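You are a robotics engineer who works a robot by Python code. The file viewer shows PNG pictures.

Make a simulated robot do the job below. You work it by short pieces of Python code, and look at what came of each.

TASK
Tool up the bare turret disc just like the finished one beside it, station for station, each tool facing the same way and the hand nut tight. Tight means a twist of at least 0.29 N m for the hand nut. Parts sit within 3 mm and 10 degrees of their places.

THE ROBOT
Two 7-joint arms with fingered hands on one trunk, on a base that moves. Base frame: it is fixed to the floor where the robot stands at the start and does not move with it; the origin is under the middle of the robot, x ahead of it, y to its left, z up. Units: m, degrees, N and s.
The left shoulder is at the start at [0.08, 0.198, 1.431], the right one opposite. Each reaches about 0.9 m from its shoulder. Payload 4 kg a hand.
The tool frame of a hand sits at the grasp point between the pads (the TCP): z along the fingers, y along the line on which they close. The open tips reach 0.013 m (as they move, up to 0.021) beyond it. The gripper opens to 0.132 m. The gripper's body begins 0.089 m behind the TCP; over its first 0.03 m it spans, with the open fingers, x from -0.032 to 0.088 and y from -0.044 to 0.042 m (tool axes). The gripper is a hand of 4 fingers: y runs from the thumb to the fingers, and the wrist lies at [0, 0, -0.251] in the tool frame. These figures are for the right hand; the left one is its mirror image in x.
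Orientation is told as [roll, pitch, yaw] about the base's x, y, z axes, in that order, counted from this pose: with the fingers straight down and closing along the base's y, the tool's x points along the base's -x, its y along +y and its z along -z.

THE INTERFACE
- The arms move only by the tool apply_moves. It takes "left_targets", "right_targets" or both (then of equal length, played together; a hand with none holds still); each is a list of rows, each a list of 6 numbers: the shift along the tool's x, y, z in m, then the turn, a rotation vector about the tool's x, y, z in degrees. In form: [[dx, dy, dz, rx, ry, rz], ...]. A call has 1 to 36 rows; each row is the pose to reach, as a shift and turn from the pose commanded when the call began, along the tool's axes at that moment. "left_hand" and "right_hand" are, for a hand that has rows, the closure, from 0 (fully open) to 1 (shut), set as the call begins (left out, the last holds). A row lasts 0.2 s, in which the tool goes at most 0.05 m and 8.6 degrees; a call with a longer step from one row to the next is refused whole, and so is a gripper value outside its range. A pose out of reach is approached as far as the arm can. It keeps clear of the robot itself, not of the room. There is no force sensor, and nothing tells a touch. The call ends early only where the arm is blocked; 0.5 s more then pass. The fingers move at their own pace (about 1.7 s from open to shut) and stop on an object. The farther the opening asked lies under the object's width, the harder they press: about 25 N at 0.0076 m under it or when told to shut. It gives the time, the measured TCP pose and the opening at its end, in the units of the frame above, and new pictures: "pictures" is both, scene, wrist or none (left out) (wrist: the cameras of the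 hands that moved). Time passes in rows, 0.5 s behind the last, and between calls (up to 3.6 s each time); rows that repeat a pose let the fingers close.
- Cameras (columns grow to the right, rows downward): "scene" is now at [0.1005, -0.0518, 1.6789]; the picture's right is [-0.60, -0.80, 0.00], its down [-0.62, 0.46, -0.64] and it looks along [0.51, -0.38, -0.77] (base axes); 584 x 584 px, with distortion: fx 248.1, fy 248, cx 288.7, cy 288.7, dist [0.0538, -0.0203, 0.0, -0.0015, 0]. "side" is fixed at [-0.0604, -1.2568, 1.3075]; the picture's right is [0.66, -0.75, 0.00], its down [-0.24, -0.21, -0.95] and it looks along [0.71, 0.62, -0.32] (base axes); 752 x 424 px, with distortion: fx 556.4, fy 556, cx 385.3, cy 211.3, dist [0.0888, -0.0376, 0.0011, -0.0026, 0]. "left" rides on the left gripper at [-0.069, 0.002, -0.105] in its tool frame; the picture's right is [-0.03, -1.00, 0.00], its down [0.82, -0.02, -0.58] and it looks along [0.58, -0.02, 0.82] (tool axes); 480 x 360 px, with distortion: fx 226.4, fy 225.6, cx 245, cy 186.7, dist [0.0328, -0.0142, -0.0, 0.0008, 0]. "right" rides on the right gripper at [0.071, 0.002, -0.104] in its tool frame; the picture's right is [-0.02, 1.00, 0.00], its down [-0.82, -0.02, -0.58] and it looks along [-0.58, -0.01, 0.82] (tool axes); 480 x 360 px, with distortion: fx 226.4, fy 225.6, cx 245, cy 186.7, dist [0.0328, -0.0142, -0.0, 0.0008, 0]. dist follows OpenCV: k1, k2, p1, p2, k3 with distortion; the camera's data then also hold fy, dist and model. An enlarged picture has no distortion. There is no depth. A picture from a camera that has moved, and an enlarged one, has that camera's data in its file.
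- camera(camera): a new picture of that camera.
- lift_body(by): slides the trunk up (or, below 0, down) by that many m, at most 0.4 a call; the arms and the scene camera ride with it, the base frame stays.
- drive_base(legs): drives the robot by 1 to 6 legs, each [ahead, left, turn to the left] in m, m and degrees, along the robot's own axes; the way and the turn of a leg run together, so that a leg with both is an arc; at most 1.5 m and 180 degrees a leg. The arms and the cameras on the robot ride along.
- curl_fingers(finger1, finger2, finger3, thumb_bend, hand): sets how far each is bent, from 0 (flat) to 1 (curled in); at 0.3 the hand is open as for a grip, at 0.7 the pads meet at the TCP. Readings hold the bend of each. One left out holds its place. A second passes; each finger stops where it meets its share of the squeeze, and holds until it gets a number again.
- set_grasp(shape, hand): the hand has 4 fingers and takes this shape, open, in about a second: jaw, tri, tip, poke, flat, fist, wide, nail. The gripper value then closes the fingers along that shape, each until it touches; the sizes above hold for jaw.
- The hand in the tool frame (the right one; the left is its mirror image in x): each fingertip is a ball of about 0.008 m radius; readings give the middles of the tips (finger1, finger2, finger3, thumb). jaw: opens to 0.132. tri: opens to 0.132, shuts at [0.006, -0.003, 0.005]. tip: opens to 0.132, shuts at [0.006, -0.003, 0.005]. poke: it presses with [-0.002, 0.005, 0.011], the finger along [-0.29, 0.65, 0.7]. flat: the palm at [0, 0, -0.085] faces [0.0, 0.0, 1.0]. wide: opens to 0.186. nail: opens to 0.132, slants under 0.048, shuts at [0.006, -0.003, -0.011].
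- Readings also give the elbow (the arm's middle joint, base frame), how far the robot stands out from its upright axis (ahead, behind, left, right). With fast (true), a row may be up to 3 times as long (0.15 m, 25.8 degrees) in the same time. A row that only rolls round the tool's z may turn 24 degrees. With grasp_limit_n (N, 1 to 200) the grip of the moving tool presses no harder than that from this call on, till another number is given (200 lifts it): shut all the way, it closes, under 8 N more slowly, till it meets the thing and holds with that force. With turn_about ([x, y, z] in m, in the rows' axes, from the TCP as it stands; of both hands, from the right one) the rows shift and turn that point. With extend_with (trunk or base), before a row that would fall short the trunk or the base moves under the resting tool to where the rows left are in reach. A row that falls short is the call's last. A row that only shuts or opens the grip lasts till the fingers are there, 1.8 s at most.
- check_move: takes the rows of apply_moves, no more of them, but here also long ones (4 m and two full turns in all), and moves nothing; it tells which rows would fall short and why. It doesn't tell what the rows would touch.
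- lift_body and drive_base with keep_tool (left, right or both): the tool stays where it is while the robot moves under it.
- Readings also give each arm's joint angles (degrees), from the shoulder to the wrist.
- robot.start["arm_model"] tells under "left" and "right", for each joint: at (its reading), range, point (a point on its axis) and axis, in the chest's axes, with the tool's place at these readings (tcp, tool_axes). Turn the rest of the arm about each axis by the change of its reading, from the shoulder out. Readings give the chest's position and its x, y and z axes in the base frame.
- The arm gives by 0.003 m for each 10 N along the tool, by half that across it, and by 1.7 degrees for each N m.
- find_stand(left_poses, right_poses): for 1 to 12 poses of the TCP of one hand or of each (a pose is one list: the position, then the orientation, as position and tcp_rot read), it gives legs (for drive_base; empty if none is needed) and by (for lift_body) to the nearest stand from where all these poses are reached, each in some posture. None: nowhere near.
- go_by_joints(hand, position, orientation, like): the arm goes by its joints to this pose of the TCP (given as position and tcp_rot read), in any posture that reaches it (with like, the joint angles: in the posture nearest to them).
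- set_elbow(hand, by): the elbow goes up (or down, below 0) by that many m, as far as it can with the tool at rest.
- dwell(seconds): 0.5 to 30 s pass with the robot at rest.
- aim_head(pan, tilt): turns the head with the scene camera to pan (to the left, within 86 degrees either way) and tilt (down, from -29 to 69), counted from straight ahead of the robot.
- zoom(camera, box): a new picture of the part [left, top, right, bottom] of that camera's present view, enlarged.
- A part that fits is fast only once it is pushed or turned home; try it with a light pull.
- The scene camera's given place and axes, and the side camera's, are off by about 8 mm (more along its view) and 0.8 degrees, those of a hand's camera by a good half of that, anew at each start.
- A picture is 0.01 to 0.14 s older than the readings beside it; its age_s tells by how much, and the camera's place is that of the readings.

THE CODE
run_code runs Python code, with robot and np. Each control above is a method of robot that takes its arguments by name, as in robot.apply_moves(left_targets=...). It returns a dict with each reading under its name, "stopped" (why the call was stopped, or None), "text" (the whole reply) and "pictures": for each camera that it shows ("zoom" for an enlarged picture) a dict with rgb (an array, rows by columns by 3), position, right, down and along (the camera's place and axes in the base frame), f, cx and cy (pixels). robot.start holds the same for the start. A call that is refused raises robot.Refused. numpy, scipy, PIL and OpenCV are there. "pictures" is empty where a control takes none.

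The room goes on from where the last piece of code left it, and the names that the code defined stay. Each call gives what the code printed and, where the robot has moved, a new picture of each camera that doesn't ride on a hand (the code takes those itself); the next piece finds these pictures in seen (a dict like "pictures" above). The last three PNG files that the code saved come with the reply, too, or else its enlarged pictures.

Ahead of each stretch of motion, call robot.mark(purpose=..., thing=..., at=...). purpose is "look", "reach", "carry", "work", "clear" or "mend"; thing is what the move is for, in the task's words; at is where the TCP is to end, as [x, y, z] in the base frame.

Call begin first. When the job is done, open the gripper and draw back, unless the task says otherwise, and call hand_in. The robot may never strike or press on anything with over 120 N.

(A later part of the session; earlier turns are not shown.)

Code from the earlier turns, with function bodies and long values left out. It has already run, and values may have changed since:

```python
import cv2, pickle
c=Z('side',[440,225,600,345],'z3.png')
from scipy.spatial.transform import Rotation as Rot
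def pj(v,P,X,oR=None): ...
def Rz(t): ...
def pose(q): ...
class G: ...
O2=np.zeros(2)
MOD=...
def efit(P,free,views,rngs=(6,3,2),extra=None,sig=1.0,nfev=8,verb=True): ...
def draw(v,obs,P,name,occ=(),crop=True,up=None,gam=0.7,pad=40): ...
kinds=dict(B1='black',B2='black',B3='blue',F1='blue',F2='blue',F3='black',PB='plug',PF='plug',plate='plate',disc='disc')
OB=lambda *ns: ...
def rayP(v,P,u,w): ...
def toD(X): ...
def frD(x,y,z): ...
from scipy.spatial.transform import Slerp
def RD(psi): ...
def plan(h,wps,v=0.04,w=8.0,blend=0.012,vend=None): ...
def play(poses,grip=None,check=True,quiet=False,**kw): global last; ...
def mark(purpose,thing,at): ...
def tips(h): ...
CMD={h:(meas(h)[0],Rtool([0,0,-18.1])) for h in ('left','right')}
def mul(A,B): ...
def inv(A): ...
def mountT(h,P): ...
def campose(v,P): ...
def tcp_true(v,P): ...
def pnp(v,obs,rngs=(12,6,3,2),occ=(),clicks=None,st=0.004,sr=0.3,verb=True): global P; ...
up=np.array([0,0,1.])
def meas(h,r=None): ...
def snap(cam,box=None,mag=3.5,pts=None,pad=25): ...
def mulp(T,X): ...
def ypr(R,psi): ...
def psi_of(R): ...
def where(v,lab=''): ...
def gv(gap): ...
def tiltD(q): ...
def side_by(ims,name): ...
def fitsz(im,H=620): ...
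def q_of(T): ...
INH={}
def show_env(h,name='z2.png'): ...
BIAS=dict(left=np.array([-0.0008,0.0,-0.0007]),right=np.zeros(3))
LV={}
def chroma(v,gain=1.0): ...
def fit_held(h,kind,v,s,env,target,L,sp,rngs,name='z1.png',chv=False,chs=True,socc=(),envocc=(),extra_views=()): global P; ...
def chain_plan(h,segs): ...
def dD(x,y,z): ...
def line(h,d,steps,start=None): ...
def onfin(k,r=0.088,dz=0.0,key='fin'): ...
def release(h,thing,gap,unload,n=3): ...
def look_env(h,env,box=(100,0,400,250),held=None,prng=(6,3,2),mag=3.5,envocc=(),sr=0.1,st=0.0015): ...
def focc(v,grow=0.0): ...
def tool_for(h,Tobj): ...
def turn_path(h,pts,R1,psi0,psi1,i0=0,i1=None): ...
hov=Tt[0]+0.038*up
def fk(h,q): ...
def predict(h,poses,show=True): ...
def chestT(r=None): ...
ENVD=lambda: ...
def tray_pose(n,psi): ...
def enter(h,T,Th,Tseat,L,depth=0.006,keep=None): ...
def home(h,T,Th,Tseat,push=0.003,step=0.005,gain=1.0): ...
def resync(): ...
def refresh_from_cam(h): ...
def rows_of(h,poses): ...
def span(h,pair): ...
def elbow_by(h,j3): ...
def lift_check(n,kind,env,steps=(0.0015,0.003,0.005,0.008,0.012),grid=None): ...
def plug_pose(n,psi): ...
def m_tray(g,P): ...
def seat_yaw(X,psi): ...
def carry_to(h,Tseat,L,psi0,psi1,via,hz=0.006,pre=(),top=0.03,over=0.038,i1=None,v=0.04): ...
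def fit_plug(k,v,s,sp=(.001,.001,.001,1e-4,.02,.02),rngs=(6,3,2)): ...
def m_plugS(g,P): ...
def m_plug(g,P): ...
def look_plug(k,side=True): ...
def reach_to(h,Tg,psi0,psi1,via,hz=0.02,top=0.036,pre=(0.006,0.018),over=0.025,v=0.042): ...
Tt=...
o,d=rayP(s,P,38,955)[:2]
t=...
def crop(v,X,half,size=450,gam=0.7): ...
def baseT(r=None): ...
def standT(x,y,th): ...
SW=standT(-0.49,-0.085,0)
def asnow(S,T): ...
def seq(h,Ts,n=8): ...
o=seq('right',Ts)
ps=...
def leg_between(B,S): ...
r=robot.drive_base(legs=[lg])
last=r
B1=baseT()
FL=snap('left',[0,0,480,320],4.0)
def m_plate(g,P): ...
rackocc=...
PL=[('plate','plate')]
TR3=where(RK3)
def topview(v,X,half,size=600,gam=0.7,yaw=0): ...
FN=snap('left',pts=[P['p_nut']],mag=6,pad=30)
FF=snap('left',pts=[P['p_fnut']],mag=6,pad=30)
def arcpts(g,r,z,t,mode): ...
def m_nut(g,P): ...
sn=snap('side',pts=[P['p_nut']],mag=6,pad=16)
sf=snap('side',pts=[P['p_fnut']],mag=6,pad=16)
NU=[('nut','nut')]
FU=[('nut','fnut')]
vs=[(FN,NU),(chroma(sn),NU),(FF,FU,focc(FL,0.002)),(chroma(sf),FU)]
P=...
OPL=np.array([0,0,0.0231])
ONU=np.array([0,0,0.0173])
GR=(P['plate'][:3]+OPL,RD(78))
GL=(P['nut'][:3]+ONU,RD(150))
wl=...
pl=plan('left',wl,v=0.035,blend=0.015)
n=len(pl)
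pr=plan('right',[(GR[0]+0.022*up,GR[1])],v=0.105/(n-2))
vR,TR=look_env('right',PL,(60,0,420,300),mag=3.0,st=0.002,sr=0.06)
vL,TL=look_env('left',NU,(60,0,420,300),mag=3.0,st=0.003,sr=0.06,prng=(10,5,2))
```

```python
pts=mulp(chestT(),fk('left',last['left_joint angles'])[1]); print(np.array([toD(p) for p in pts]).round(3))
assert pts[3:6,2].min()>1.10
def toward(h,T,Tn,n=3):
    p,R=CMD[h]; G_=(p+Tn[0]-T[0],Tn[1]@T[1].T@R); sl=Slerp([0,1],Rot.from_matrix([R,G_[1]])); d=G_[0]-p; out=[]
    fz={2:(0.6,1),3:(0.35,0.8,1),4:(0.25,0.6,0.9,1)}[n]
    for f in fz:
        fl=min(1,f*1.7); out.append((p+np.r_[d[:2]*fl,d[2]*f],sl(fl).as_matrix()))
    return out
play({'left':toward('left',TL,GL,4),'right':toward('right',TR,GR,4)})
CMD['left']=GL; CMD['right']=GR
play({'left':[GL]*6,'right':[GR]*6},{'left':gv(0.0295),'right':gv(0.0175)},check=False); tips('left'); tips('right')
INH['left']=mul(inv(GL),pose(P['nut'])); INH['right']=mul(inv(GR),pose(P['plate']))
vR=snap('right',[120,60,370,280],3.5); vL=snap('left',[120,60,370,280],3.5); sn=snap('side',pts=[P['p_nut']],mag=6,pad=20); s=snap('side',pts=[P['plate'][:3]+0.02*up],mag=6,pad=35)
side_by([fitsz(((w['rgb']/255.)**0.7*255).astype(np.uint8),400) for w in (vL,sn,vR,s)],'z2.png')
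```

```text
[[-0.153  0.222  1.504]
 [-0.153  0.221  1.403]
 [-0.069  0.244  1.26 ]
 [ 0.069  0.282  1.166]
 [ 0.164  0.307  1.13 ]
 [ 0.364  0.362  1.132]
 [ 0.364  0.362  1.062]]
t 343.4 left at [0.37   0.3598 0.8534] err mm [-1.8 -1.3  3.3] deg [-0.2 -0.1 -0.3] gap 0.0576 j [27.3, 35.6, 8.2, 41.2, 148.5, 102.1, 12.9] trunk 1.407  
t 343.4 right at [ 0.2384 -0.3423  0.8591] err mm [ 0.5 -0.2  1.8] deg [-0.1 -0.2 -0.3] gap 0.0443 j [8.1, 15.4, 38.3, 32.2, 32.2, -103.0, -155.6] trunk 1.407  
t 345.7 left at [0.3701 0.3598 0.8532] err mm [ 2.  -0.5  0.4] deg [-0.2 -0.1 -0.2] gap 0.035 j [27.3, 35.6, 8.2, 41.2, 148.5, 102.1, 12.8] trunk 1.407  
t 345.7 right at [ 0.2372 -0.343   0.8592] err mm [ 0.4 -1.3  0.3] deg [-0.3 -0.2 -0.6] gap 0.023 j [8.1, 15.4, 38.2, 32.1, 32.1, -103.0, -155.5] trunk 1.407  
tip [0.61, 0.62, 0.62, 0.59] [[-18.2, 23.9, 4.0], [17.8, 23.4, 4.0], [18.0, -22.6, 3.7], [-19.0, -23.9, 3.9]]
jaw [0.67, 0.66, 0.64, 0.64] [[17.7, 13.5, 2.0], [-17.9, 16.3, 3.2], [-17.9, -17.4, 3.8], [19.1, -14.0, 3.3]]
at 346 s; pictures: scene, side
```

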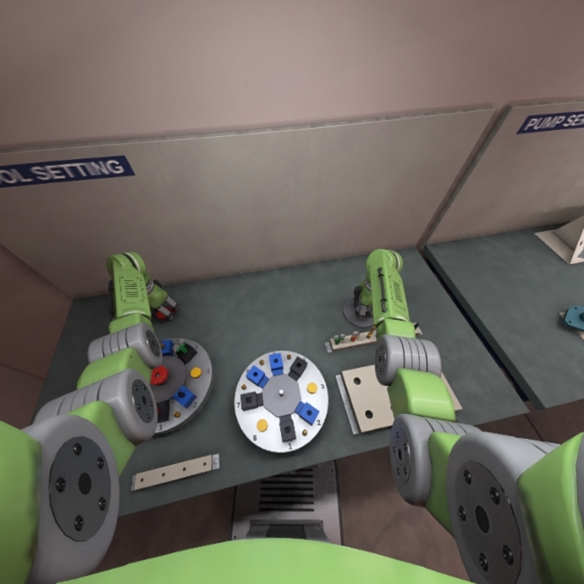

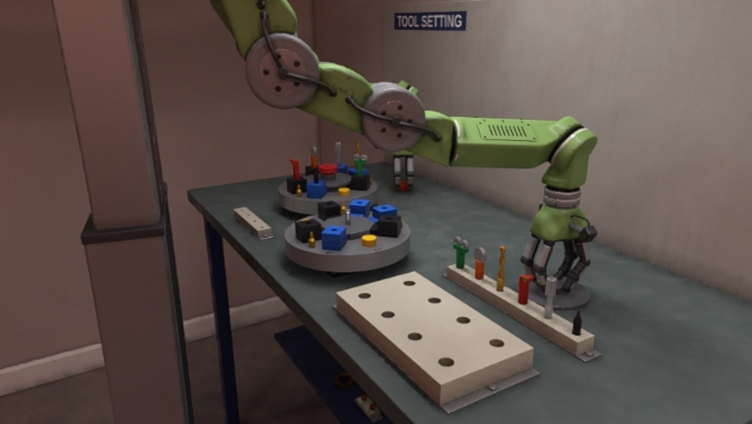

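View /workdir/runs/start0/z2.png

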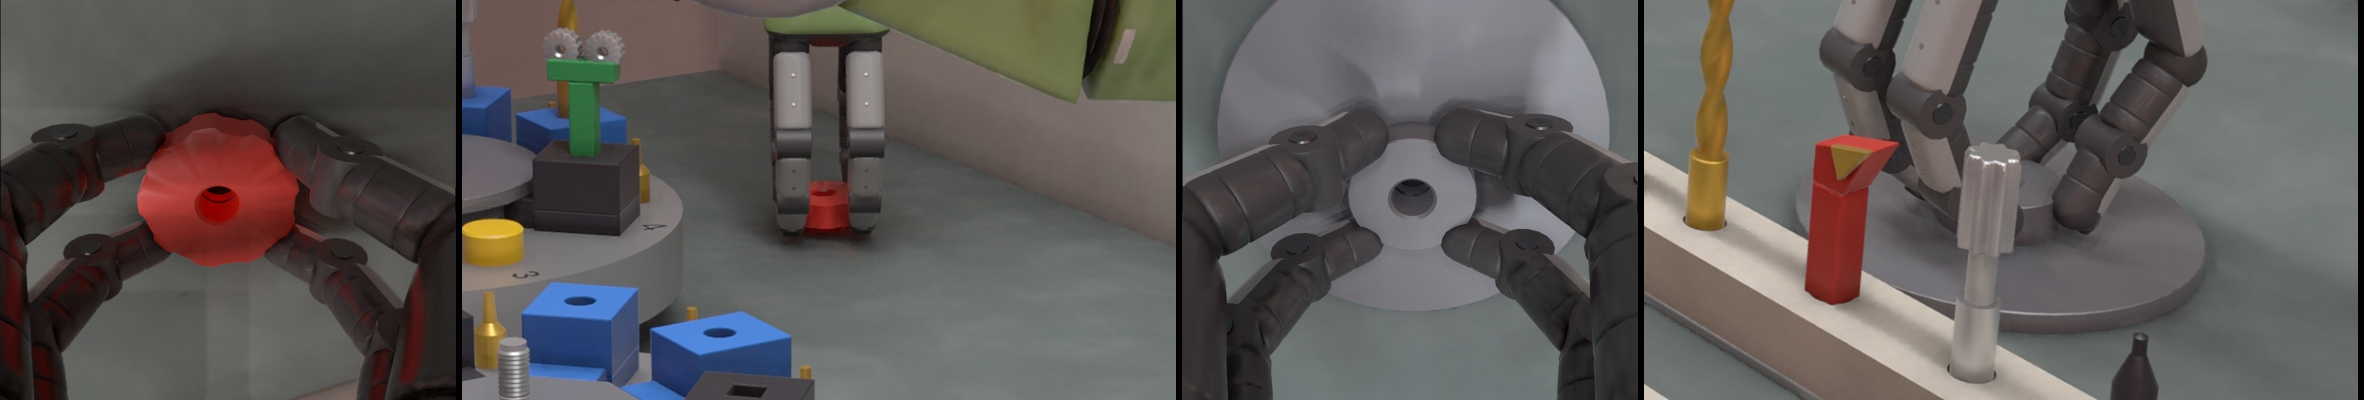

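```python
mark('carry','clamp plate and hand nut',frD(0,0,0.933))
st=(0.0015,0.004,0.008,0.013,0.018)
play({'left':line('left',up,st),'right':line('right',up,st)},check=False); tips('left'); tips('right')
def plain(h,box=(60,0,420,300),mag=3.0):
    v=snap(h,list(box),mag); Tr=campose(v,P); Tm=mul(meas(h),mountT(h,P)); v['T0']=((Tr[0]+Tm[0])/2+BIAS[h],Tr[1]); return v,where(v)
vR,TR=plain('right'); s=snap('side',pts=[P['plate'][:3]+0.025*up],mag=6,pad=45)
_=fit_held('right','plate',vR,s,rackocc,P['plate'][:3],0,(.003,.003,.004,1e-4,.04,.04),(14,8,4,2),chs=False,name='z1.png')
vL,TL=plain('left'); sn=snap('side',pts=[P['p_nut']+0.015*up],mag=6,pad=20)
_=fit_held('left','nut',vL,sn,[],P['nut'][:3],0,(.003,.003,.004,.05,.04,.04),(14,8,4,2),chs=True,name='z2.png')
```

```text
t 347.2 left at [0.3701 0.3612 0.8712] err mm [2.  1.  0.4] deg [-0.2 -0.1 -0.2] gap 0.0351 j [27.4, 33.2, 11.5, 43.9, 146.1, 107.1, 10.4] trunk 1.407  
t 347.2 right at [ 0.238  -0.3427  0.8777] err mm [ 1.2 -1.   0.8] deg [-0.3 -0.2 -0.4] gap 0.023 j [8.1, 13.7, 41.7, 33.0, 33.9, -106.6, -153.9] trunk 1.407  
tip [0.61, 0.62, 0.62, 0.59] [[-18.2, 23.9, 4.0], [17.8, 23.4, 4.0], [18.0, -22.6, 3.7], [-19.1, -23.0, 4.2]]
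jaw [0.67, 0.66, 0.64, 0.64] [[17.7, 13.5, 2.0], [-17.9, 16.3, 3.2], [-17.9, -17.4, 3.8], [19.1, -14.0, 3.3]]
 true [ 0.2373 -0.343   0.8759] psi 77.63 tilt [-0.17 -0.29] | true-cmd [ 0.54 -1.33 -1.09] [-0.17 -0.29 -0.37] | true-rep [ 0.28 -1.2   0.18]
edges [(90, 91, 0.26), (96, 105, 0.43)]
held: yaw 17.12 tilt [-0.14 -0.37] base-target [ 1.07 -0.34 18.08] tip-target [ 1.07 -0.34 18.08] sd [0.04 0.04 0.05] [0.01 0.07 0.07]
in tool [-1.12 -0.19 21.93] moved [-1.12 -0.19 -1.17]
 true [0.3698 0.3606 0.8713] psi 149.94 tilt [-0.09 -0.15] | true-cmd [1.7  0.33 0.51] [-0.09 -0.15 -0.06] | true-rep [0.74 1.75 0.09]
edges [(111, 121, 0.41), (57, 60, 0.54)]
held: yaw 2.02 tilt [-0.23 -0.02] base-target [ 1.15  0.69 19.19] tip-target [ 1.15  0.69 19.19] sd [0.08 0.1  0.09] [0.37 0.23 0.2 ]
in tool [-0.71 -0.03 16.62] moved [-0.71 -0.03 -0.68]
at 347 s; pictures: scene, side, z1.png, z2.png
```

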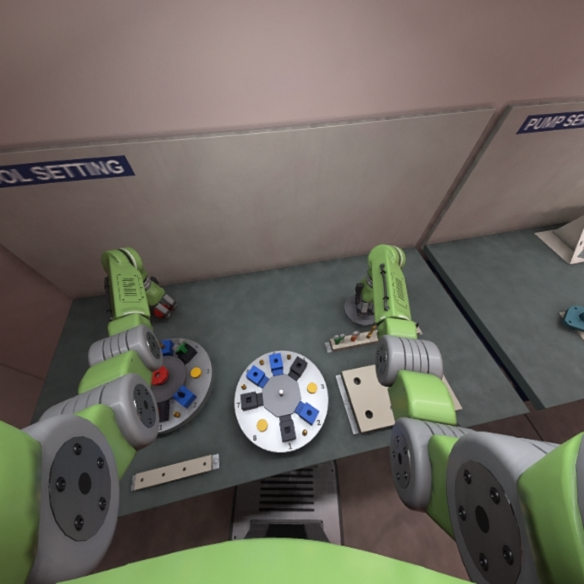

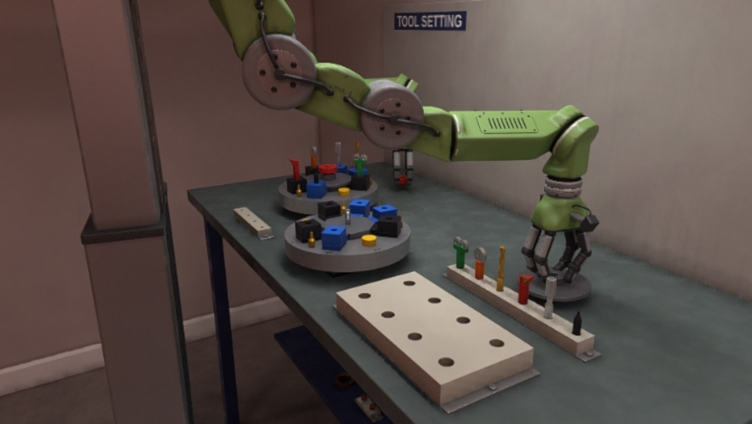

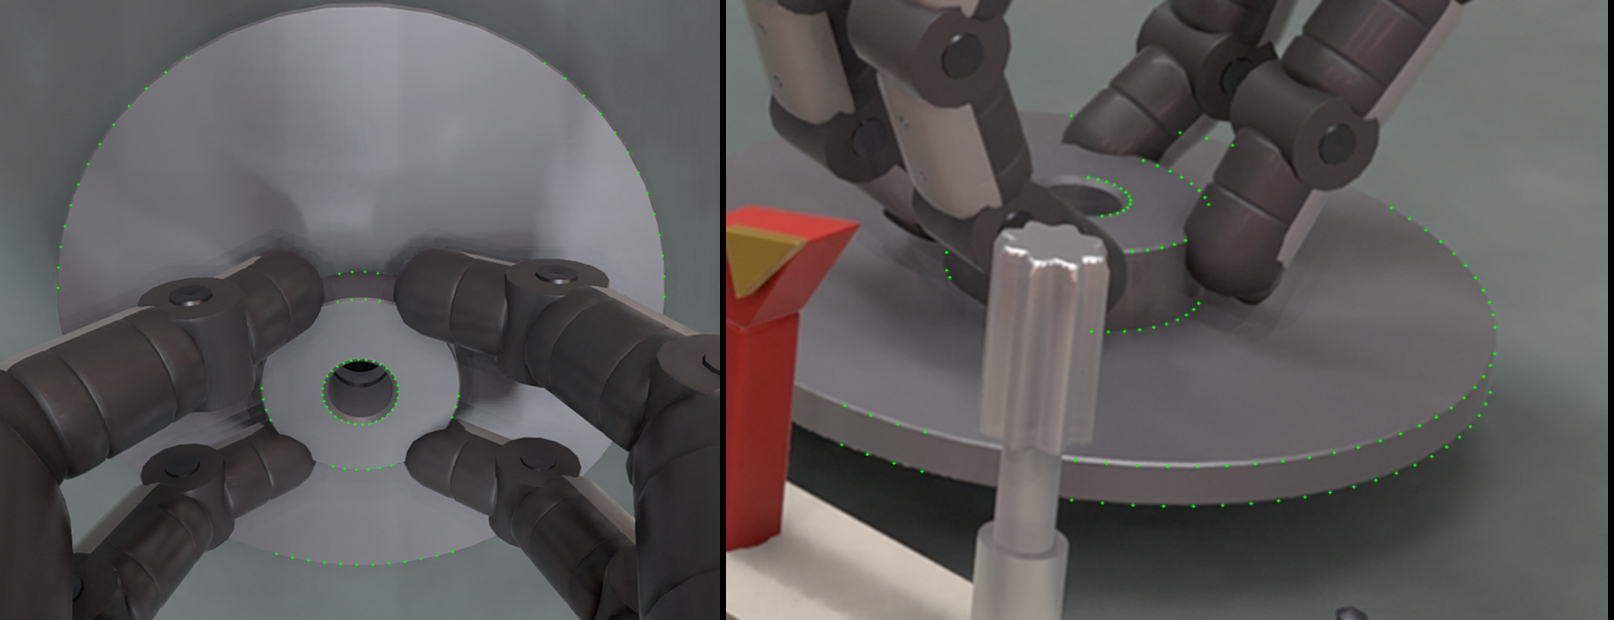

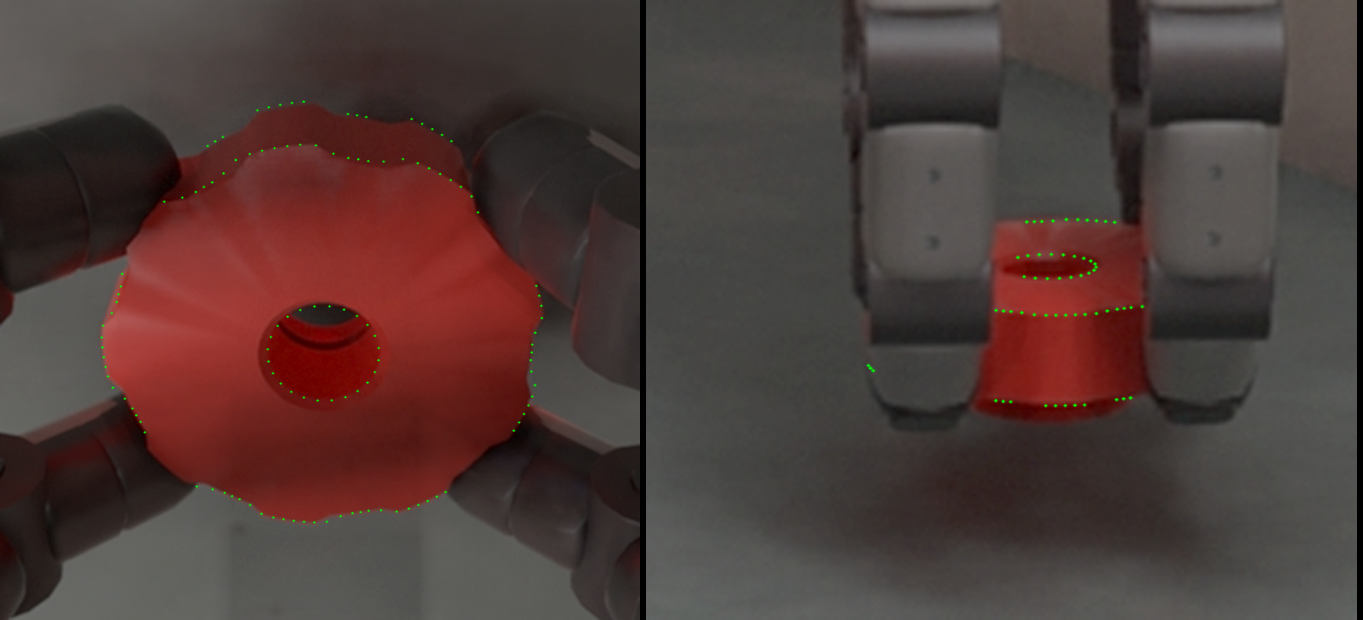

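```python
o,d=rayP(FL,P,1016,607)[:2]; c=onfin(5); t=((c-o)[:2]@d[:2])/(d[:2]@d[:2]); ztop=(o+t*d)[2]; print('drill top',ztop)
assert ztop<1.02
pl=plan('left',[(np.r_[CMD['left'][0][:2],1.052],CMD['left'][1])],v=0.036); pr=plan('right',[(np.r_[CMD['right'][0][:2],0.995],CMD['right'][1])],v=0.118/(len(pl)-2)+1e-4)
predict('left',pl)
play({'left':pl,'right':pr}); tips('right'); tips('left')
assert span('right','near')>6 and span('right','far')>6
B1=baseT(); B1=(np.r_[B1[0][:2],0],Rz(np.arctan2(B1[1][1,0],B1[1][0,0])))
r=robot.drive_base(legs=[leg_between(B1,SW)[0]]); last=r; print(r['stopped'],r['robot x, y, heading'],r['time'])
for h in ('left','right'): refresh_from_cam(h); print(h,toD(CMD[h][0]),psi_of(CMD[h][1]))
tips('right'); tips('left')
assert not r['stopped'] and span('right','near')>6 and span('right','far')>6
ZPL=P['disc'][2]+P['d_disc'][6]; ZST=P['disc'][2]+P['d_stud'][1]
yw=q_of(mul(CMD['right'],INH['right']))[3]
SPL=(np.r_[P['disc'][:2],ZPL],Rz(yw)); Tt=tool_for('right',SPL); hov=Tt[0]+(ZST-ZPL+0.008)*up
ps=plan('right',[(frD(0.015,-0.06,0.995),Tt[1]),(hov+0.015*up,Tt[1]),(hov,Tt[1])],v=0.036,blend=0.01); predict('right',ps)
play({'right':ps}); tips('right')
vR=snap('right',[20,0,470,320],3.0); s=snap('side',pts=[np.r_[P['disc'][:2],0.945]],mag=6,pad=50)
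side_by([fitsz(((w['rgb']/255.)**0.7*255).astype(np.uint8),640) for w in (vR,s)],'z1.png')
```

```text
Traceback (most recent call last):
  File "code140", line 1, in <module>
    o,d=rayP(FL,P,1016,607)[:2]; c=onfin(5); t=((c-o)[:2]@d[:2])/(d[:2]@d[:2]); ztop=(o+t*d)[2]; print('drill top',ztop)
                                                 ~^~
TypeError: unsupported operand type(s) for -: 'function' and 'float'
at 347 s; pictures: none, as the robot has not moved
```

```python
o,d=rayP(FL,P,1016,607)[:2]; c=frD(0.110+0.088,0.32,0.93); t=((c-o)[:2]@d[:2])/(d[:2]@d[:2]); ztop=(o+t*d)[2]; print('drill top',ztop)
assert ztop<1.02
pl=plan('left',[(np.r_[CMD['left'][0][:2],1.052],CMD['left'][1])],v=0.036); pr=plan('right',[(np.r_[CMD['right'][0][:2],0.995],CMD['right'][1])],v=0.118/(len(pl)-2)+1e-4)
predict('left',pl)
play({'left':pl,'right':pr}); tips('right'); tips('left')
assert span('right','near')>6 and span('right','far')>6
B1=baseT(); B1=(np.r_[B1[0][:2],0],Rz(np.arctan2(B1[1][1,0],B1[1][0,0])))
r=robot.drive_base(legs=[leg_between(B1,SW)[0]]); last=r; print(r['stopped'],r['robot x, y, heading'],r['time'])
for h in ('left','right'): refresh_from_cam(h); print(h,toD(CMD[h][0]),psi_of(CMD[h][1]))
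tips('right'); tips('left')
assert not r['stopped'] and span('right','near')>6 and span('right','far')>6
ZPL=P['disc'][2]+P['d_disc'][6]; ZST=P['disc'][2]+P['d_stud'][1]
yw=q_of(mul(CMD['right'],INH['right']))[3]
SPL=(np.r_[P['disc'][:2],ZPL],Rz(yw)); Tt=tool_for('right',SPL); hov=Tt[0]+(ZST-ZPL+0.008)*up
ps=plan('right',[(frD(0.015,-0.06,0.995),Tt[1]),(hov+0.015*up,Tt[1]),(hov,Tt[1])],v=0.036,blend=0.01); predict('right',ps)
play({'right':ps}); tips('right')
vR=snap('right',[20,0,470,320],3.0); s=snap('side',pts=[np.r_[P['disc'][:2],0.945]],mag=6,pad=50)
side_by([fitsz(((w['rgb']/255.)**0.7*255).astype(np.uint8),640) for w in (vR,s)],'z1.png')
```

```text
drill top 1.011500703061643
predict end [ 27.  26.  41.  46. 120. 148. -15.] min x3 0.144 j7 -15.0 9.0 j6 148.0
t 349.3 left at [0.3689 0.3584 1.0529] err mm [ 0.8 -1.9  0.9] deg [-0.3 -0.1 -0.2] gap 0.035 j [27.3, 26.4, 40.7, 45.9, 120.1, 148.0, -15.4] trunk 1.4066  
t 349.3 right at [ 0.2365 -0.3431  0.9959] err mm [-0.3 -1.4  0.9] deg [-0.2 -0.1 -0.5] gap 0.0228 j [8.2, 8.1, 62.3, 32.7, 46.1, -128.6, -141.7] trunk 1.4066  
jaw [0.67, 0.66, 0.64, 0.64] [[17.7, 13.5, 2.0], [-18.2, 16.9, 3.8], [-17.9, -17.4, 3.8], [20.3, -15.0, 3.1]]
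tip [0.61, 0.62, 0.62, 0.59] [[-18.2, 22.7, 3.6], [17.8, 23.4, 4.0], [18.0, -22.6, 3.7], [-19.1, -23.0, 4.2]]
None [0.2076, -0.4223, -17.0] 351.7
left [0.0689 0.3632 1.0548] 162.3018965719834
right [ 0.0899 -0.3495  0.9966] 90.07674946146872
jaw [0.67, 0.66, 0.64, 0.64] [[17.7, 13.5, 2.0], [-18.2, 16.9, 3.8], [-17.9, -17.4, 3.8], [20.3, -15.0, 3.1]]
tip [0.61, 0.62, 0.62, 0.59] [[-18.2, 22.7, 3.6], [17.8, 23.4, 4.0], [18.0, -22.6, 3.7], [-19.1, -23.0, 4.2]]
predict end [ -34.    6.   65.   27.   42. -121. -104.] min x3 0.067 j7 -140.0 -103.0 j6 130.0
t 355.6 right at [0.0028 0.0007 0.9687] err mm [ 2.9  1.8 -2.9] deg [-0.1 -0.3 -0.2] gap 0.022 j [-34.1, 5.1, 65.8, 27.1, 41.0, -120.7, -104.2] trunk 1.4078  
jaw [0.67, 0.65, 0.64, 0.64] [[18.1, 14.3, 4.1], [-18.2, 16.9, 3.8], [-17.9, -17.4, 3.8], [19.2, -14.6, 3.9]]
at 356 s; pictures: scene, side, z1.png
```

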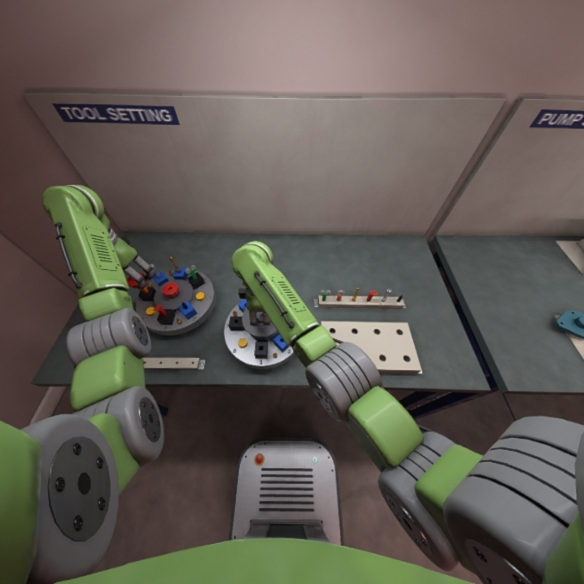

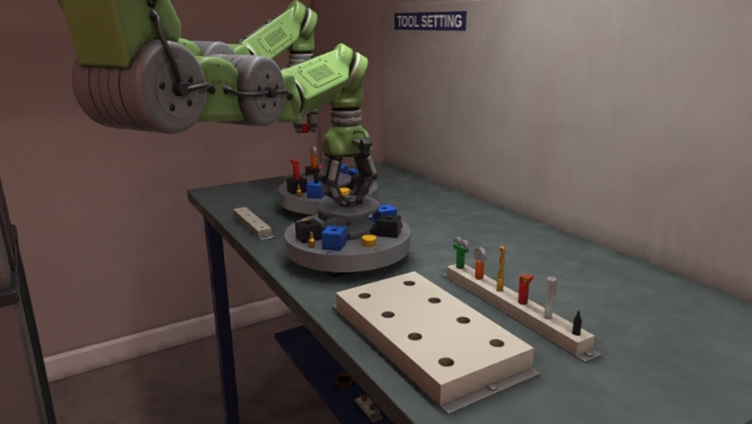

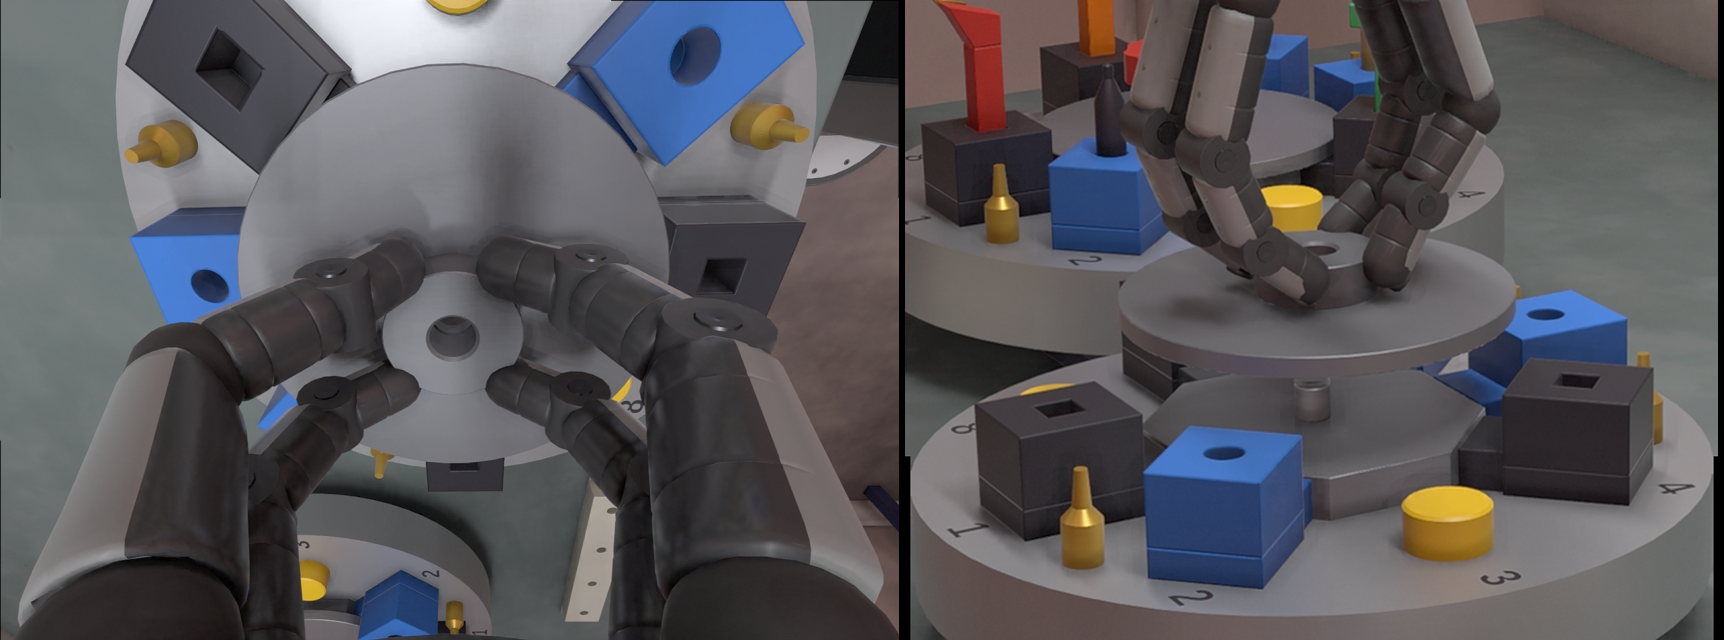

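```python
vR['T0']=campose(vR,P); T0=tcp_true(vR,P)
oc=focc(vR,0.001)+[('plate',mul(T0,INH['right']))]
pnp(vR,ENVD(),rngs=(14,8,4,2),occ=oc,st=0.004,sr=0.15); T=where(vR); vR['env']=ENVD(); vR['occ']=oc; LV['right']=vR; show_env('right','z2.png')
TOPS=np.r_[P['disc'][:2],ZST]
T,Th,tip=fit_held('right','plate',vR,s,ENVD(),TOPS,0,(.002,.002,.002,1e-4,.03,.03),(8,4,2),chs=False)
```

```text
edges [(460, 499, 0.65)]
R162 shift mm [-0.18  0.59 -0.16] deg [-0.   -0.09 -0.1 ] sd [0.13 0.1  0.05] [0.03 0.03 0.02]
 true [ 0.0027 -0.0006  0.968 ] psi 90.10 tilt [-0.14 -0.43] | true-cmd [ 2.85  0.46 -3.62] [-0.09 -0.5   0.03] | true-rep [ 0.02  0.59 -0.16]
edges [(94, 94, 0.43), (164, 172, 0.34)]
held: yaw 29.60 tilt [ 0.68 -0.48] base-target [3.18 0.77 3.68] tip-target [3.18 0.77 3.68] sd [0.04 0.04 0.05] [0.01 0.06 0.06]
in tool [-1.47 -0.33 22.63] moved [-0.35 -0.14  0.69]
at 356 s; pictures: z2.png, z1.png
```

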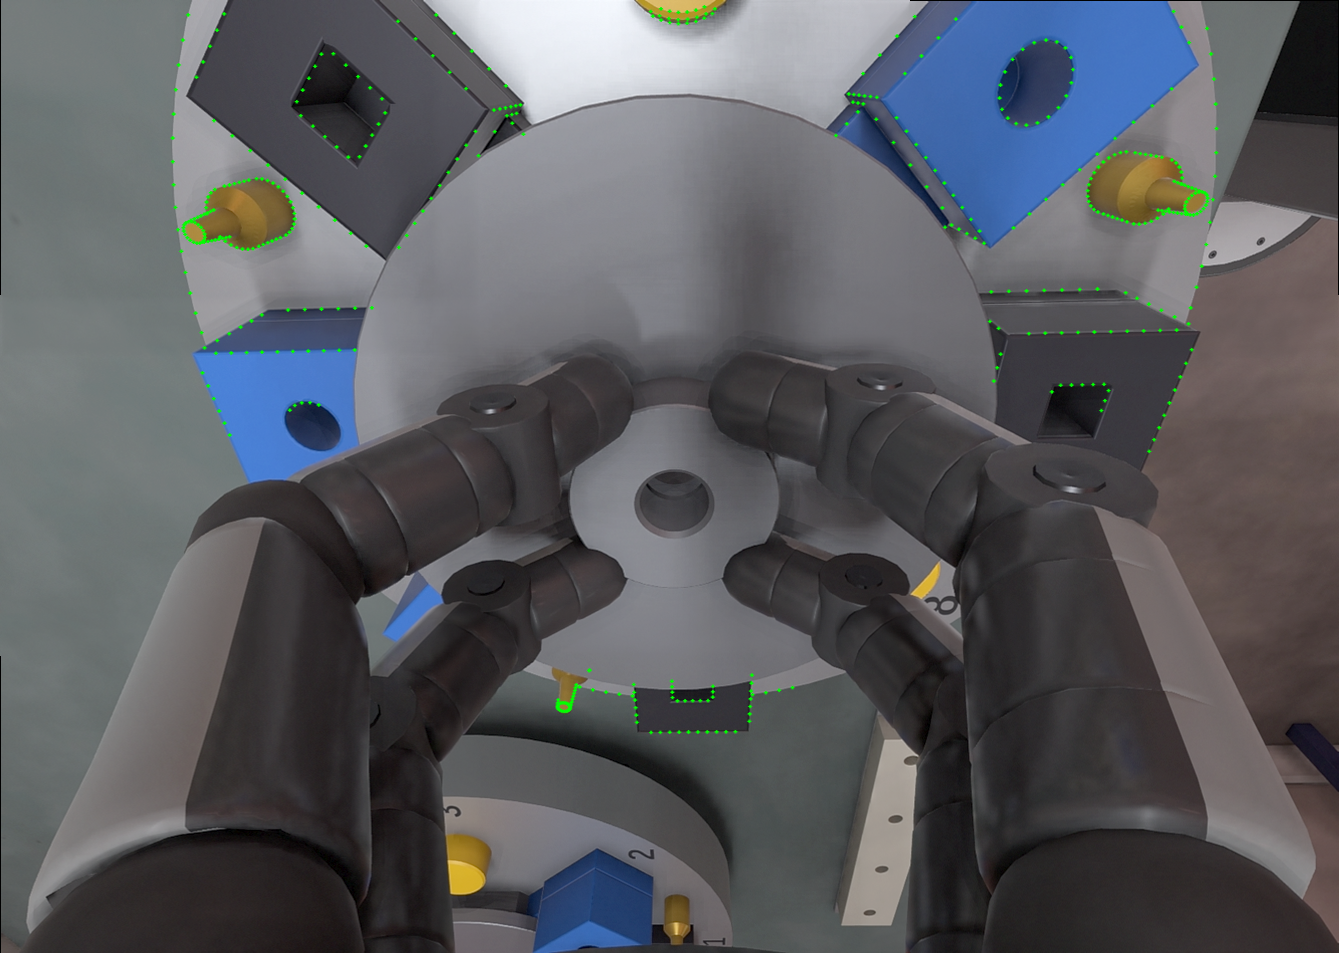

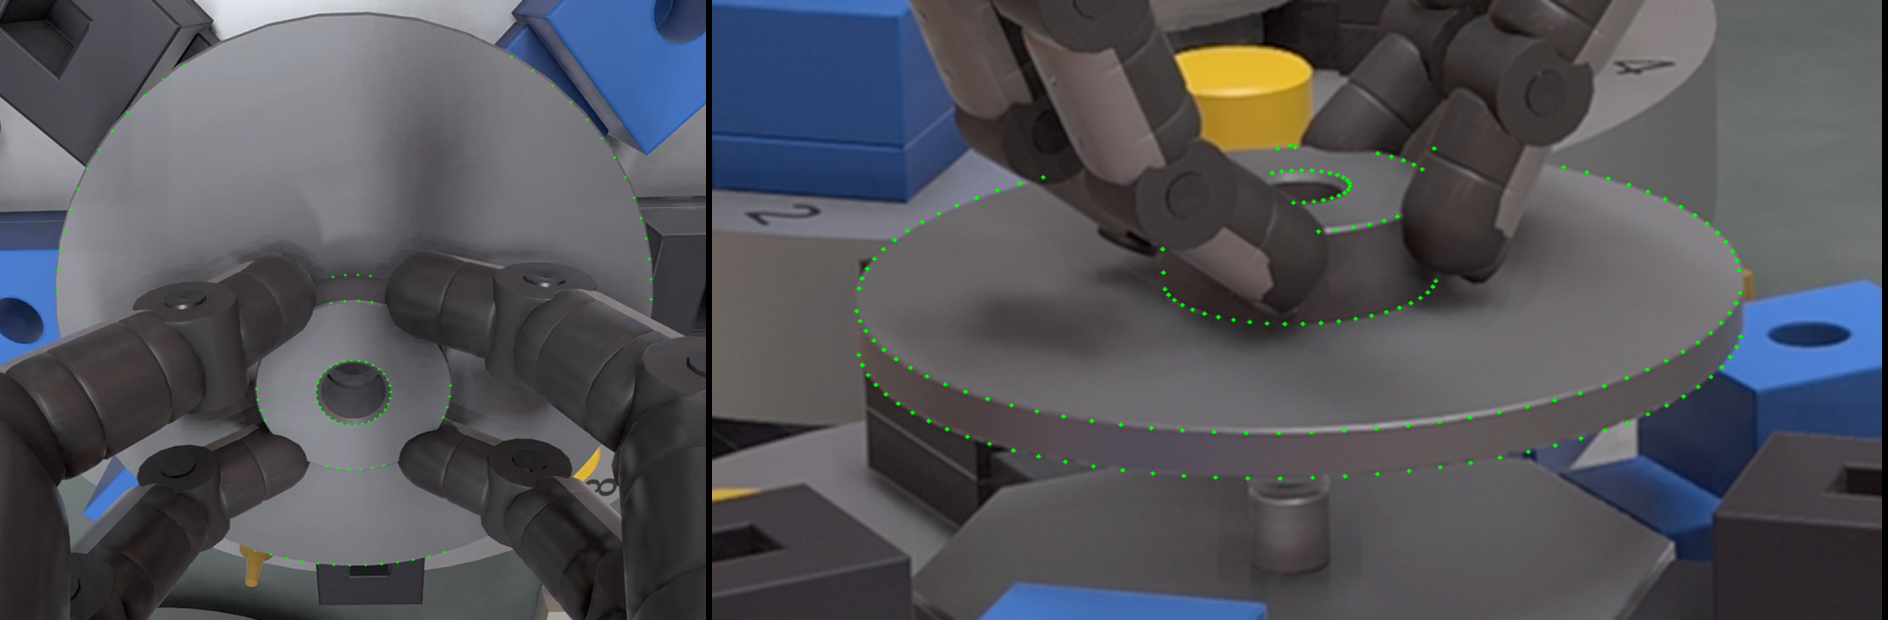

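```python
yw=P['held'][3]; SPL=(np.r_[P['disc'][:2],ZPL],Rz(yw))
def look_plate():
    v,T=look_env('right',ENVD(),(20,0,470,260),held='plate',mag=3.0,sr=0.1,st=0.002)
    s=snap('side',pts=[mul(T,INH['right'])[0]],mag=6,pad=45)
    return fit_held('right','plate',v,s,ENVD(),SPL[0],0,(.002,.002,.002,1e-4,.03,.03),(8,4,2),chs=False)
enter('right',T,Th,(TOPS,Rz(yw)),0,depth=0.008,keep=0.003)
T,Th,tip=look_plate()
if Th[0][2]<ZST-0.005 and np.abs(tiltD(P['held'])).max()<2:
    home('right',T,Th,SPL,push=0.0012,step=0.006); tips('right')
    T,Th,tip=look_plate()
```

```text
t 357.5 right at [-0.0008 -0.001   0.9591] err mm [ 2.4  0.6 -0.8] deg [-0.   0.  -0.1] gap 0.0219 j [-34.4, 5.6, 64.4, 26.5, 40.5, -120.0, -104.4] trunk 1.4078  
edges [(501, 536, 0.64)]
R164 shift [-0.12  0.16  0.02] deg [ 0.07 -0.08 -0.11] sd [0.11 0.09 0.04]
 true [-0.0011 -0.0008  0.9574] psi 90.10 tilt [-0.71  0.36] | true-cmd [ 2.06  0.83 -2.53] [ 0.03 -0.18  0.03] | true-rep [ 0.42 -0.07 -1.6 ]
edges [(91, 94, 0.37), (163, 175, 0.32)]
held: yaw 29.59 tilt [-0.18  0.01] base-target [-0.7   0.33 24.77] tip-target [-0.7   0.33 24.77] sd [0.04 0.04 0.05] [0.01 0.06 0.06]
in tool [-1.39 -0.54 22.63] moved [ 0.08 -0.21  0.01]
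t 359.2 right at [ 0.0003 -0.0008  0.934 ] err mm [2.7 1.2 0.1] deg [-0.   0.  -0.1] gap 0.022 j [-34.2, 6.8, 59.9, 26.9, 38.1, -115.5, -107.1] trunk 1.407  
jaw [0.67, 0.65, 0.65, 0.64] [[18.1, 14.3, 4.1], [-18.2, 16.9, 3.8], [-17.9, -17.4, 3.8], [19.2, -14.6, 3.9]]
edges [(438, 494, 0.7)]
R166 shift [-0.05  0.29  0.18] deg [ 0.15 -0.07  0.03] sd [0.08 0.08 0.04]
 true [ 0.0001 -0.0011  0.9324] psi 90.16 tilt [-0.81  0.41] | true-cmd [ 2.57  0.81 -1.57] [-0.08 -0.14  0.09] | true-rep [ 0.47 -1.48 -0.86]
edges [(84, 87, 0.26), (113, 119, 0.41)]
held: yaw 29.65 tilt [ 0.09 -0.03] base-target [0.29 0.06 0.08] tip-target [0.29 0.06 0.08] sd [0.04 0.04 0.05] [0.01 0.06 0.08]
in tool [-1.51 -0.33 22.31] moved [-0.12  0.2  -0.32]
at 359 s; pictures: scene, side, z1.png
```

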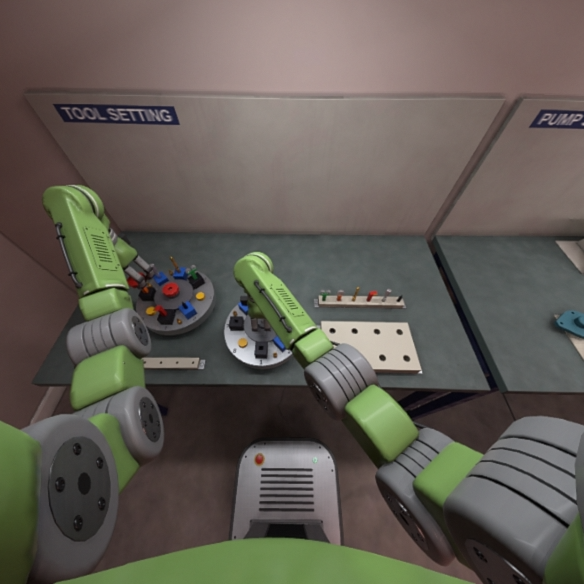

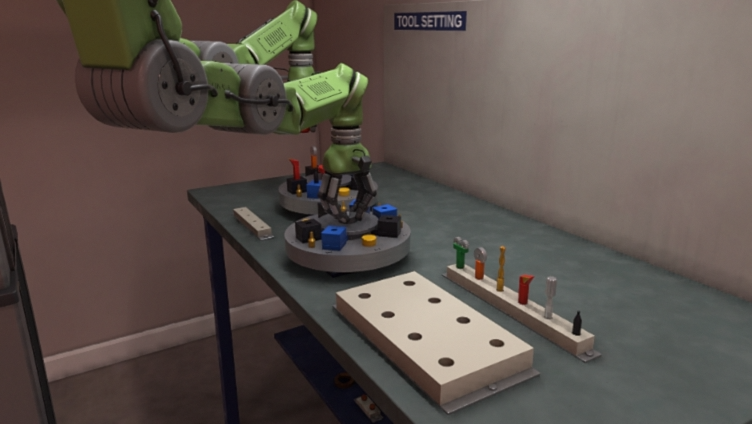

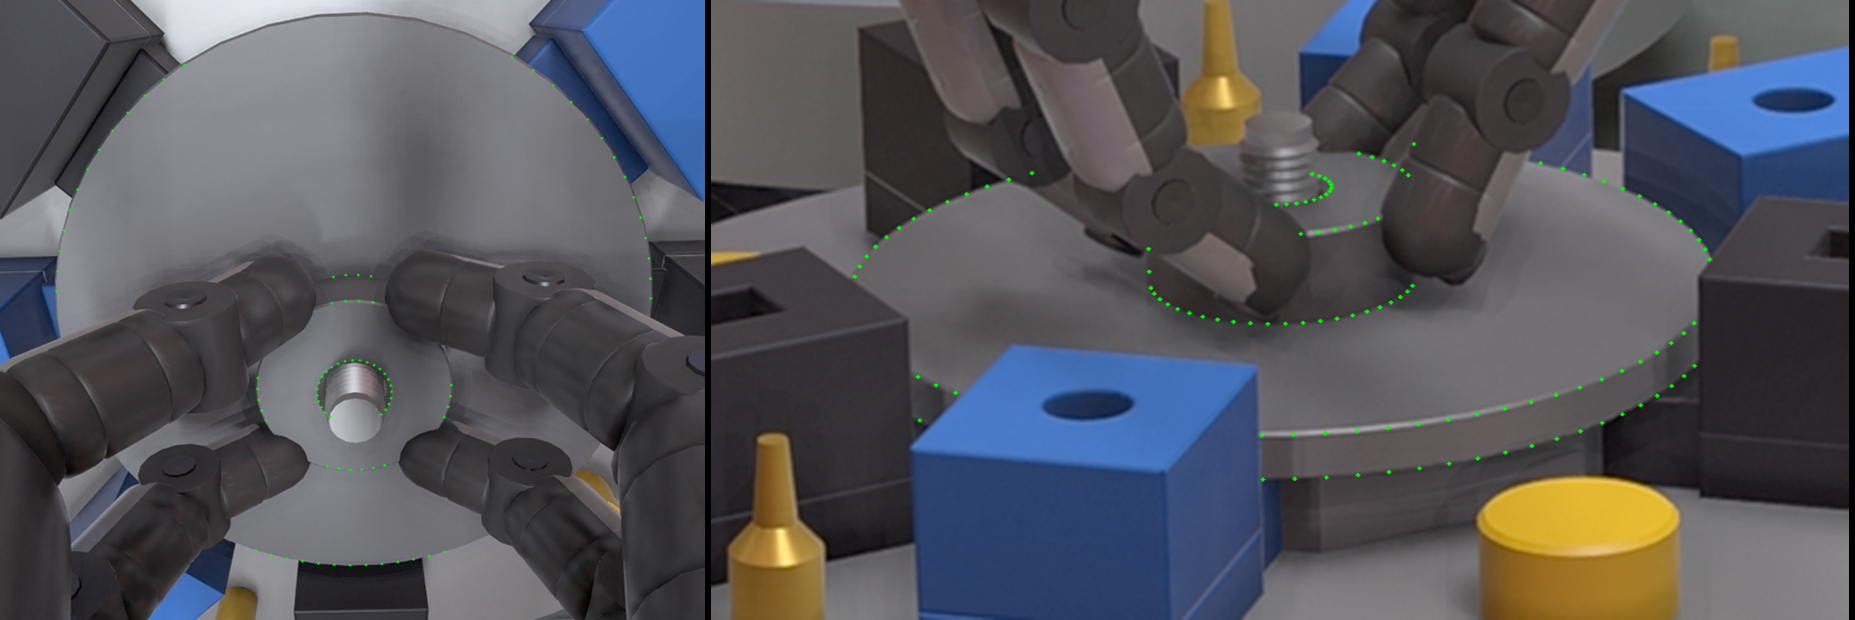

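```python
P['plate']=np.r_[P['held'][:2],ZPL,0]; kinds['plate']='plate'; PLACED=OB('S7','S6','S5','S4','S2','S1','S8','S3')+[('plate','plate')]
release('right','clamp plate',0.040,(0,0,0.0008),n=4); tips('right')
CMD['right']=(T[0]+dD(0,0,0.0008),CMD['right'][1])
p0,R0=CMD['right']
pr=chain_plan('right',[line('right',up,(0.006,0.018)),([(p0+0.04*up,R0),(frD(0.025,-0.16,0.975),RD(90)),(frD(0.075,-0.45,0.965),RD(90)),(frD(0.13,-0.498,0.945),RD(90))],dict(v=0.04,blend=0.015))]); predict('right',pr)
CMD['left']=(CMD['left'][0]+dD(-0.001,0.0005,-0.002),CMD['left'][1])
Rl=RD(272)@RD(150).T@(pose(np.r_[0,0,0,q_of(mul(GL,INH['left']))[3]])[1]@INH['left'][1].T)
hovL=TOPS+0.008*up-Rl@INH['left'][0]
wl=turn_path('left',[CMD['left'][0],frD(0.03,0.17,1.03),frD(0.003,0.02,1.0),hovL+0.015*up,hovL],Rl,psi_of(CMD['left'][1]),272,0,2)[1:]
pl=[CMD['left']]*2+plan('left',wl,v=0.036,blend=0.012); qs=predict('left',pl); print(qs.round(0)[::3]); print(len(pl),len(pr),toD(hovL),ypr(Rl,272))
n=max(len(pl),len(pr)); pl+=[pl[-1]]*(n-len(pl)); pr+=[pr[-1]]*(n-len(pr))
print(robot.check_move(left_targets=rows_of('left',pl),right_targets=rows_of('right',pr))['text'][:600])
print([round(np.linalg.norm(a[0]-b[0]),2) for a,b in zip(pl,pr)])
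```

```text
t 361.3 right at [ 0.0001 -0.0008  0.9338] err mm [ 2.5  1.1 -0.9] deg [-0.   0.  -0.1] gap 0.0409 j [-34.2, 6.6, 60.0, 27.0, 38.1, -115.5, -107.0] trunk 1.407  
jaw [0.58, 0.58, 0.58, 0.58] [[17.6, 27.2, 5.5], [-18.0, 28.1, 5.1], [-18.3, -28.2, 4.8], [18.8, -27.7, 4.1]]
predict end [  23.   38.   29.   22.   35. -108. -168.] min x3 0.048 j7 -168.0 -104.0 j6 127.0
predict end [-16.   0.  39.  76.  64. 207.  82.] min x3 0.068 j7 -16.0 85.0 j6 207.0
[[ 27.  26.  41.  46. 120. 148. -16.]
 [ 24.  20.  44.  51. 115. 154.  -6.]
 [ 17.  10.  49.  60. 106. 164.  16.]
 [  8.   3.  51.  66.  95. 175.  37.]
 [ -1.  -1.  50.  71.  84. 186.  59.]
 [-11.  -3.  50.  71.  74. 197.  82.]
 [-16.   0.  39.  76.  64. 207.  82.]]
19 18 [0.0001 0.0007 0.9663] [ 0.04  0.19 -0.  ]
every row is in reach
left fingertips at the last pose, as now bent (base frame): [[0.721, -0.512, 0.968], [0.731, -0.477, 0.967], [0.687, -0.465, 0.968], [0.676, -0.501, 0.968]]
right fingertips at the last pose, as now bent (base frame): [[0.642, -1.012, 0.944], [0.653, -0.977, 0.944], [0.706, -0.994, 0.944], [0.695, -1.029, 0.944]]
[np.float64(0.39), np.float64(0.38), np.float64(0.37), np.float64(0.37), np.float64(0.39), np.float64(0.4), np.float64(0.41), np.float64(0.42), np.float64(0.44), np.float64(0.45), np.float64(0.46), np.float64(0.48), np.float64(0.49), np.float64(0.51), np.float64(0.52), np.float64(0.53), np.float64(0.52), np.float64(0.52), np.float64(0.52)]
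at 361 s; pictures: scene, side
```

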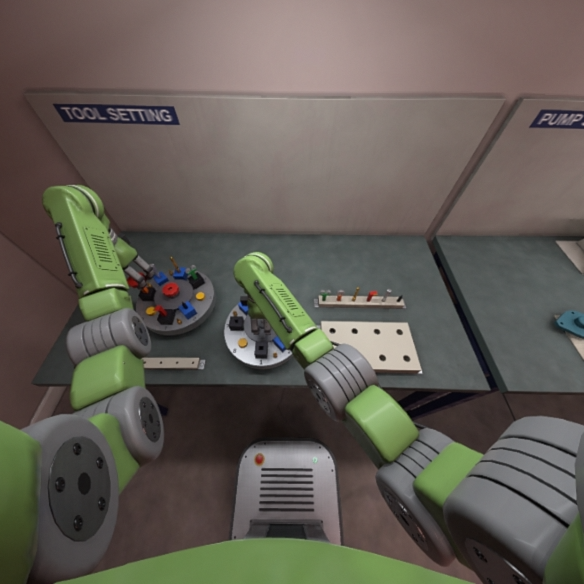

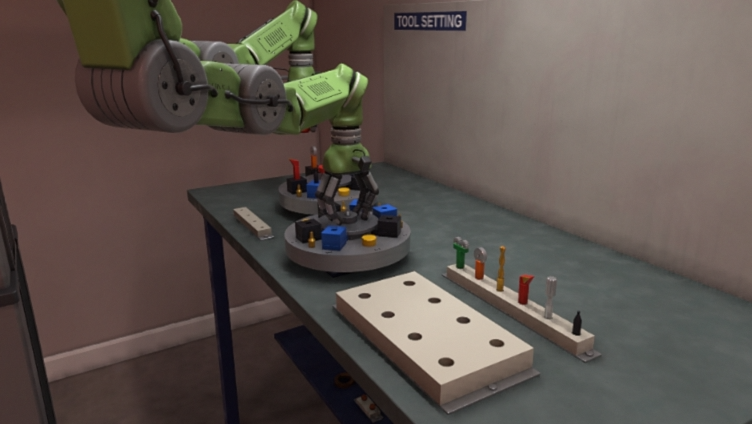

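```python
pr=chain_plan('right',[line('right',up,(0.006,0.018)),([(p0+0.04*up,R0),(frD(0.025,-0.16,0.975),RD(80)),(frD(0.065,-0.45,0.965),RD(60)),(frD(0.1197,-0.4947,0.935),RD(55))],dict(v=0.04,blend=0.015))]); predict('right',pr)
wl=turn_path('left',[CMD['left'][0],frD(0.048,0.24,1.028),frD(0.02,0.1,0.99),hovL+0.014*up,hovL],Rl,psi_of(CMD['left'][1]),272,0,3)[1:]
pl=[CMD['left']]*3+plan('left',wl,v=0.036,blend=0.012); print(np.array([toD(p[0]) for p in pl]).round(3))
mark('carry','hand nut',hovL)
play({'left':pl,'right':pr},{'right':gv(0.026)}); tips('left')
vL=snap('left',[20,0,470,300],3.0); s=snap('side',pts=[TOPS+0.01*up],mag=6,pad=30)
vL['T0']=campose(vL,P); oc=focc(vL,0.001)+[('nut',mul(tcp_true(vL,P),INH['left']))]
pnp(vL,ENVD(),rngs=(14,8,4,2),occ=oc,st=0.004,sr=0.15); T=where(vL); vL['env']=ENVD(); vL['occ']=oc; LV['left']=vL; show_env('left','z2.png')
T,Th,tip=fit_held('left','nut',vL,s,ENVD(),TOPS,0,(.002,.002,.002,.05,.03,.03),(8,4,2),chs=True)
```

```text
predict end [  23.   34.   34.   20.   34. -106. -134.] min x3 0.045 j7 -134.0 -104.0 j6 126.0
[[0.068 0.364 1.053]
 [0.068 0.364 1.053]
 [0.068 0.364 1.053]
 [0.066 0.353 1.051]
 [0.062 0.328 1.046]
 [0.058 0.303 1.041]
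 [0.054 0.278 1.036]
 [0.05  0.254 1.031]
 [0.046 0.229 1.025]
 [0.041 0.205 1.019]
 [0.036 0.181 1.012]
 [0.031 0.157 1.005]
 [0.026 0.132 0.999]
 [0.022 0.108 0.992]
 [0.017 0.084 0.988]
 [0.012 0.059 0.986]
 [0.007 0.034 0.984]
 [0.002 0.01  0.98 ]
 [0.    0.002 0.971]
 [0.    0.001 0.966]]
t 366.6 left at [0.002  0.0005 0.9684] err mm [ 1.9 -0.2  2.1] deg [-0.4  0.2  0.1] gap 0.0344 j [-15.5, 0.3, 37.6, 76.2, 117.4, 151.4, 134.4] trunk 1.4108  
t 366.6 right at [ 0.1183 -0.4953  0.9347] err mm [-1.4 -0.6 -0.3] deg [-0.2 -0.1 -0.2] gap 0.0251 j [22.4, 33.3, 33.5, 21.5, 34.0, -106.8, -132.9] trunk 1.4108  
tip [0.61, 0.62, 0.62, 0.6] [[-17.7, 23.6, 3.9], [17.8, 23.4, 4.0], [18.0, -22.6, 3.7], [-19.1, -23.0, 4.2]]
edges [(644, 683, 0.58)]
L168 shift mm [ 0.41  0.24 -0.21] deg [-0.04 -0.02 -0.03] sd [0.11 0.1  0.05] [0.03 0.03 0.02]
 true [0.0026 0.0005 0.9676] psi -87.77 tilt [-0.29  0.31] | true-cmd [ 2.53 -0.2   1.36] [-0.33  0.11  0.23] | true-rep [ 0.45  0.32 -0.16]
edges [(112, 117, 0.43), (110, 113, 0.74)]
held: yaw 124.42 tilt [ 0.53 -0.84] base-target [2.7  0.32 8.7 ] tip-target [2.7  0.32 8.7 ] sd [0.08 0.06 0.07] [0.37 0.16 0.24]
in tool [-0.09  0.2  17.28] moved [0.62 0.23 0.66]
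at 367 s; pictures: scene, side, z2.png, z1.png
```

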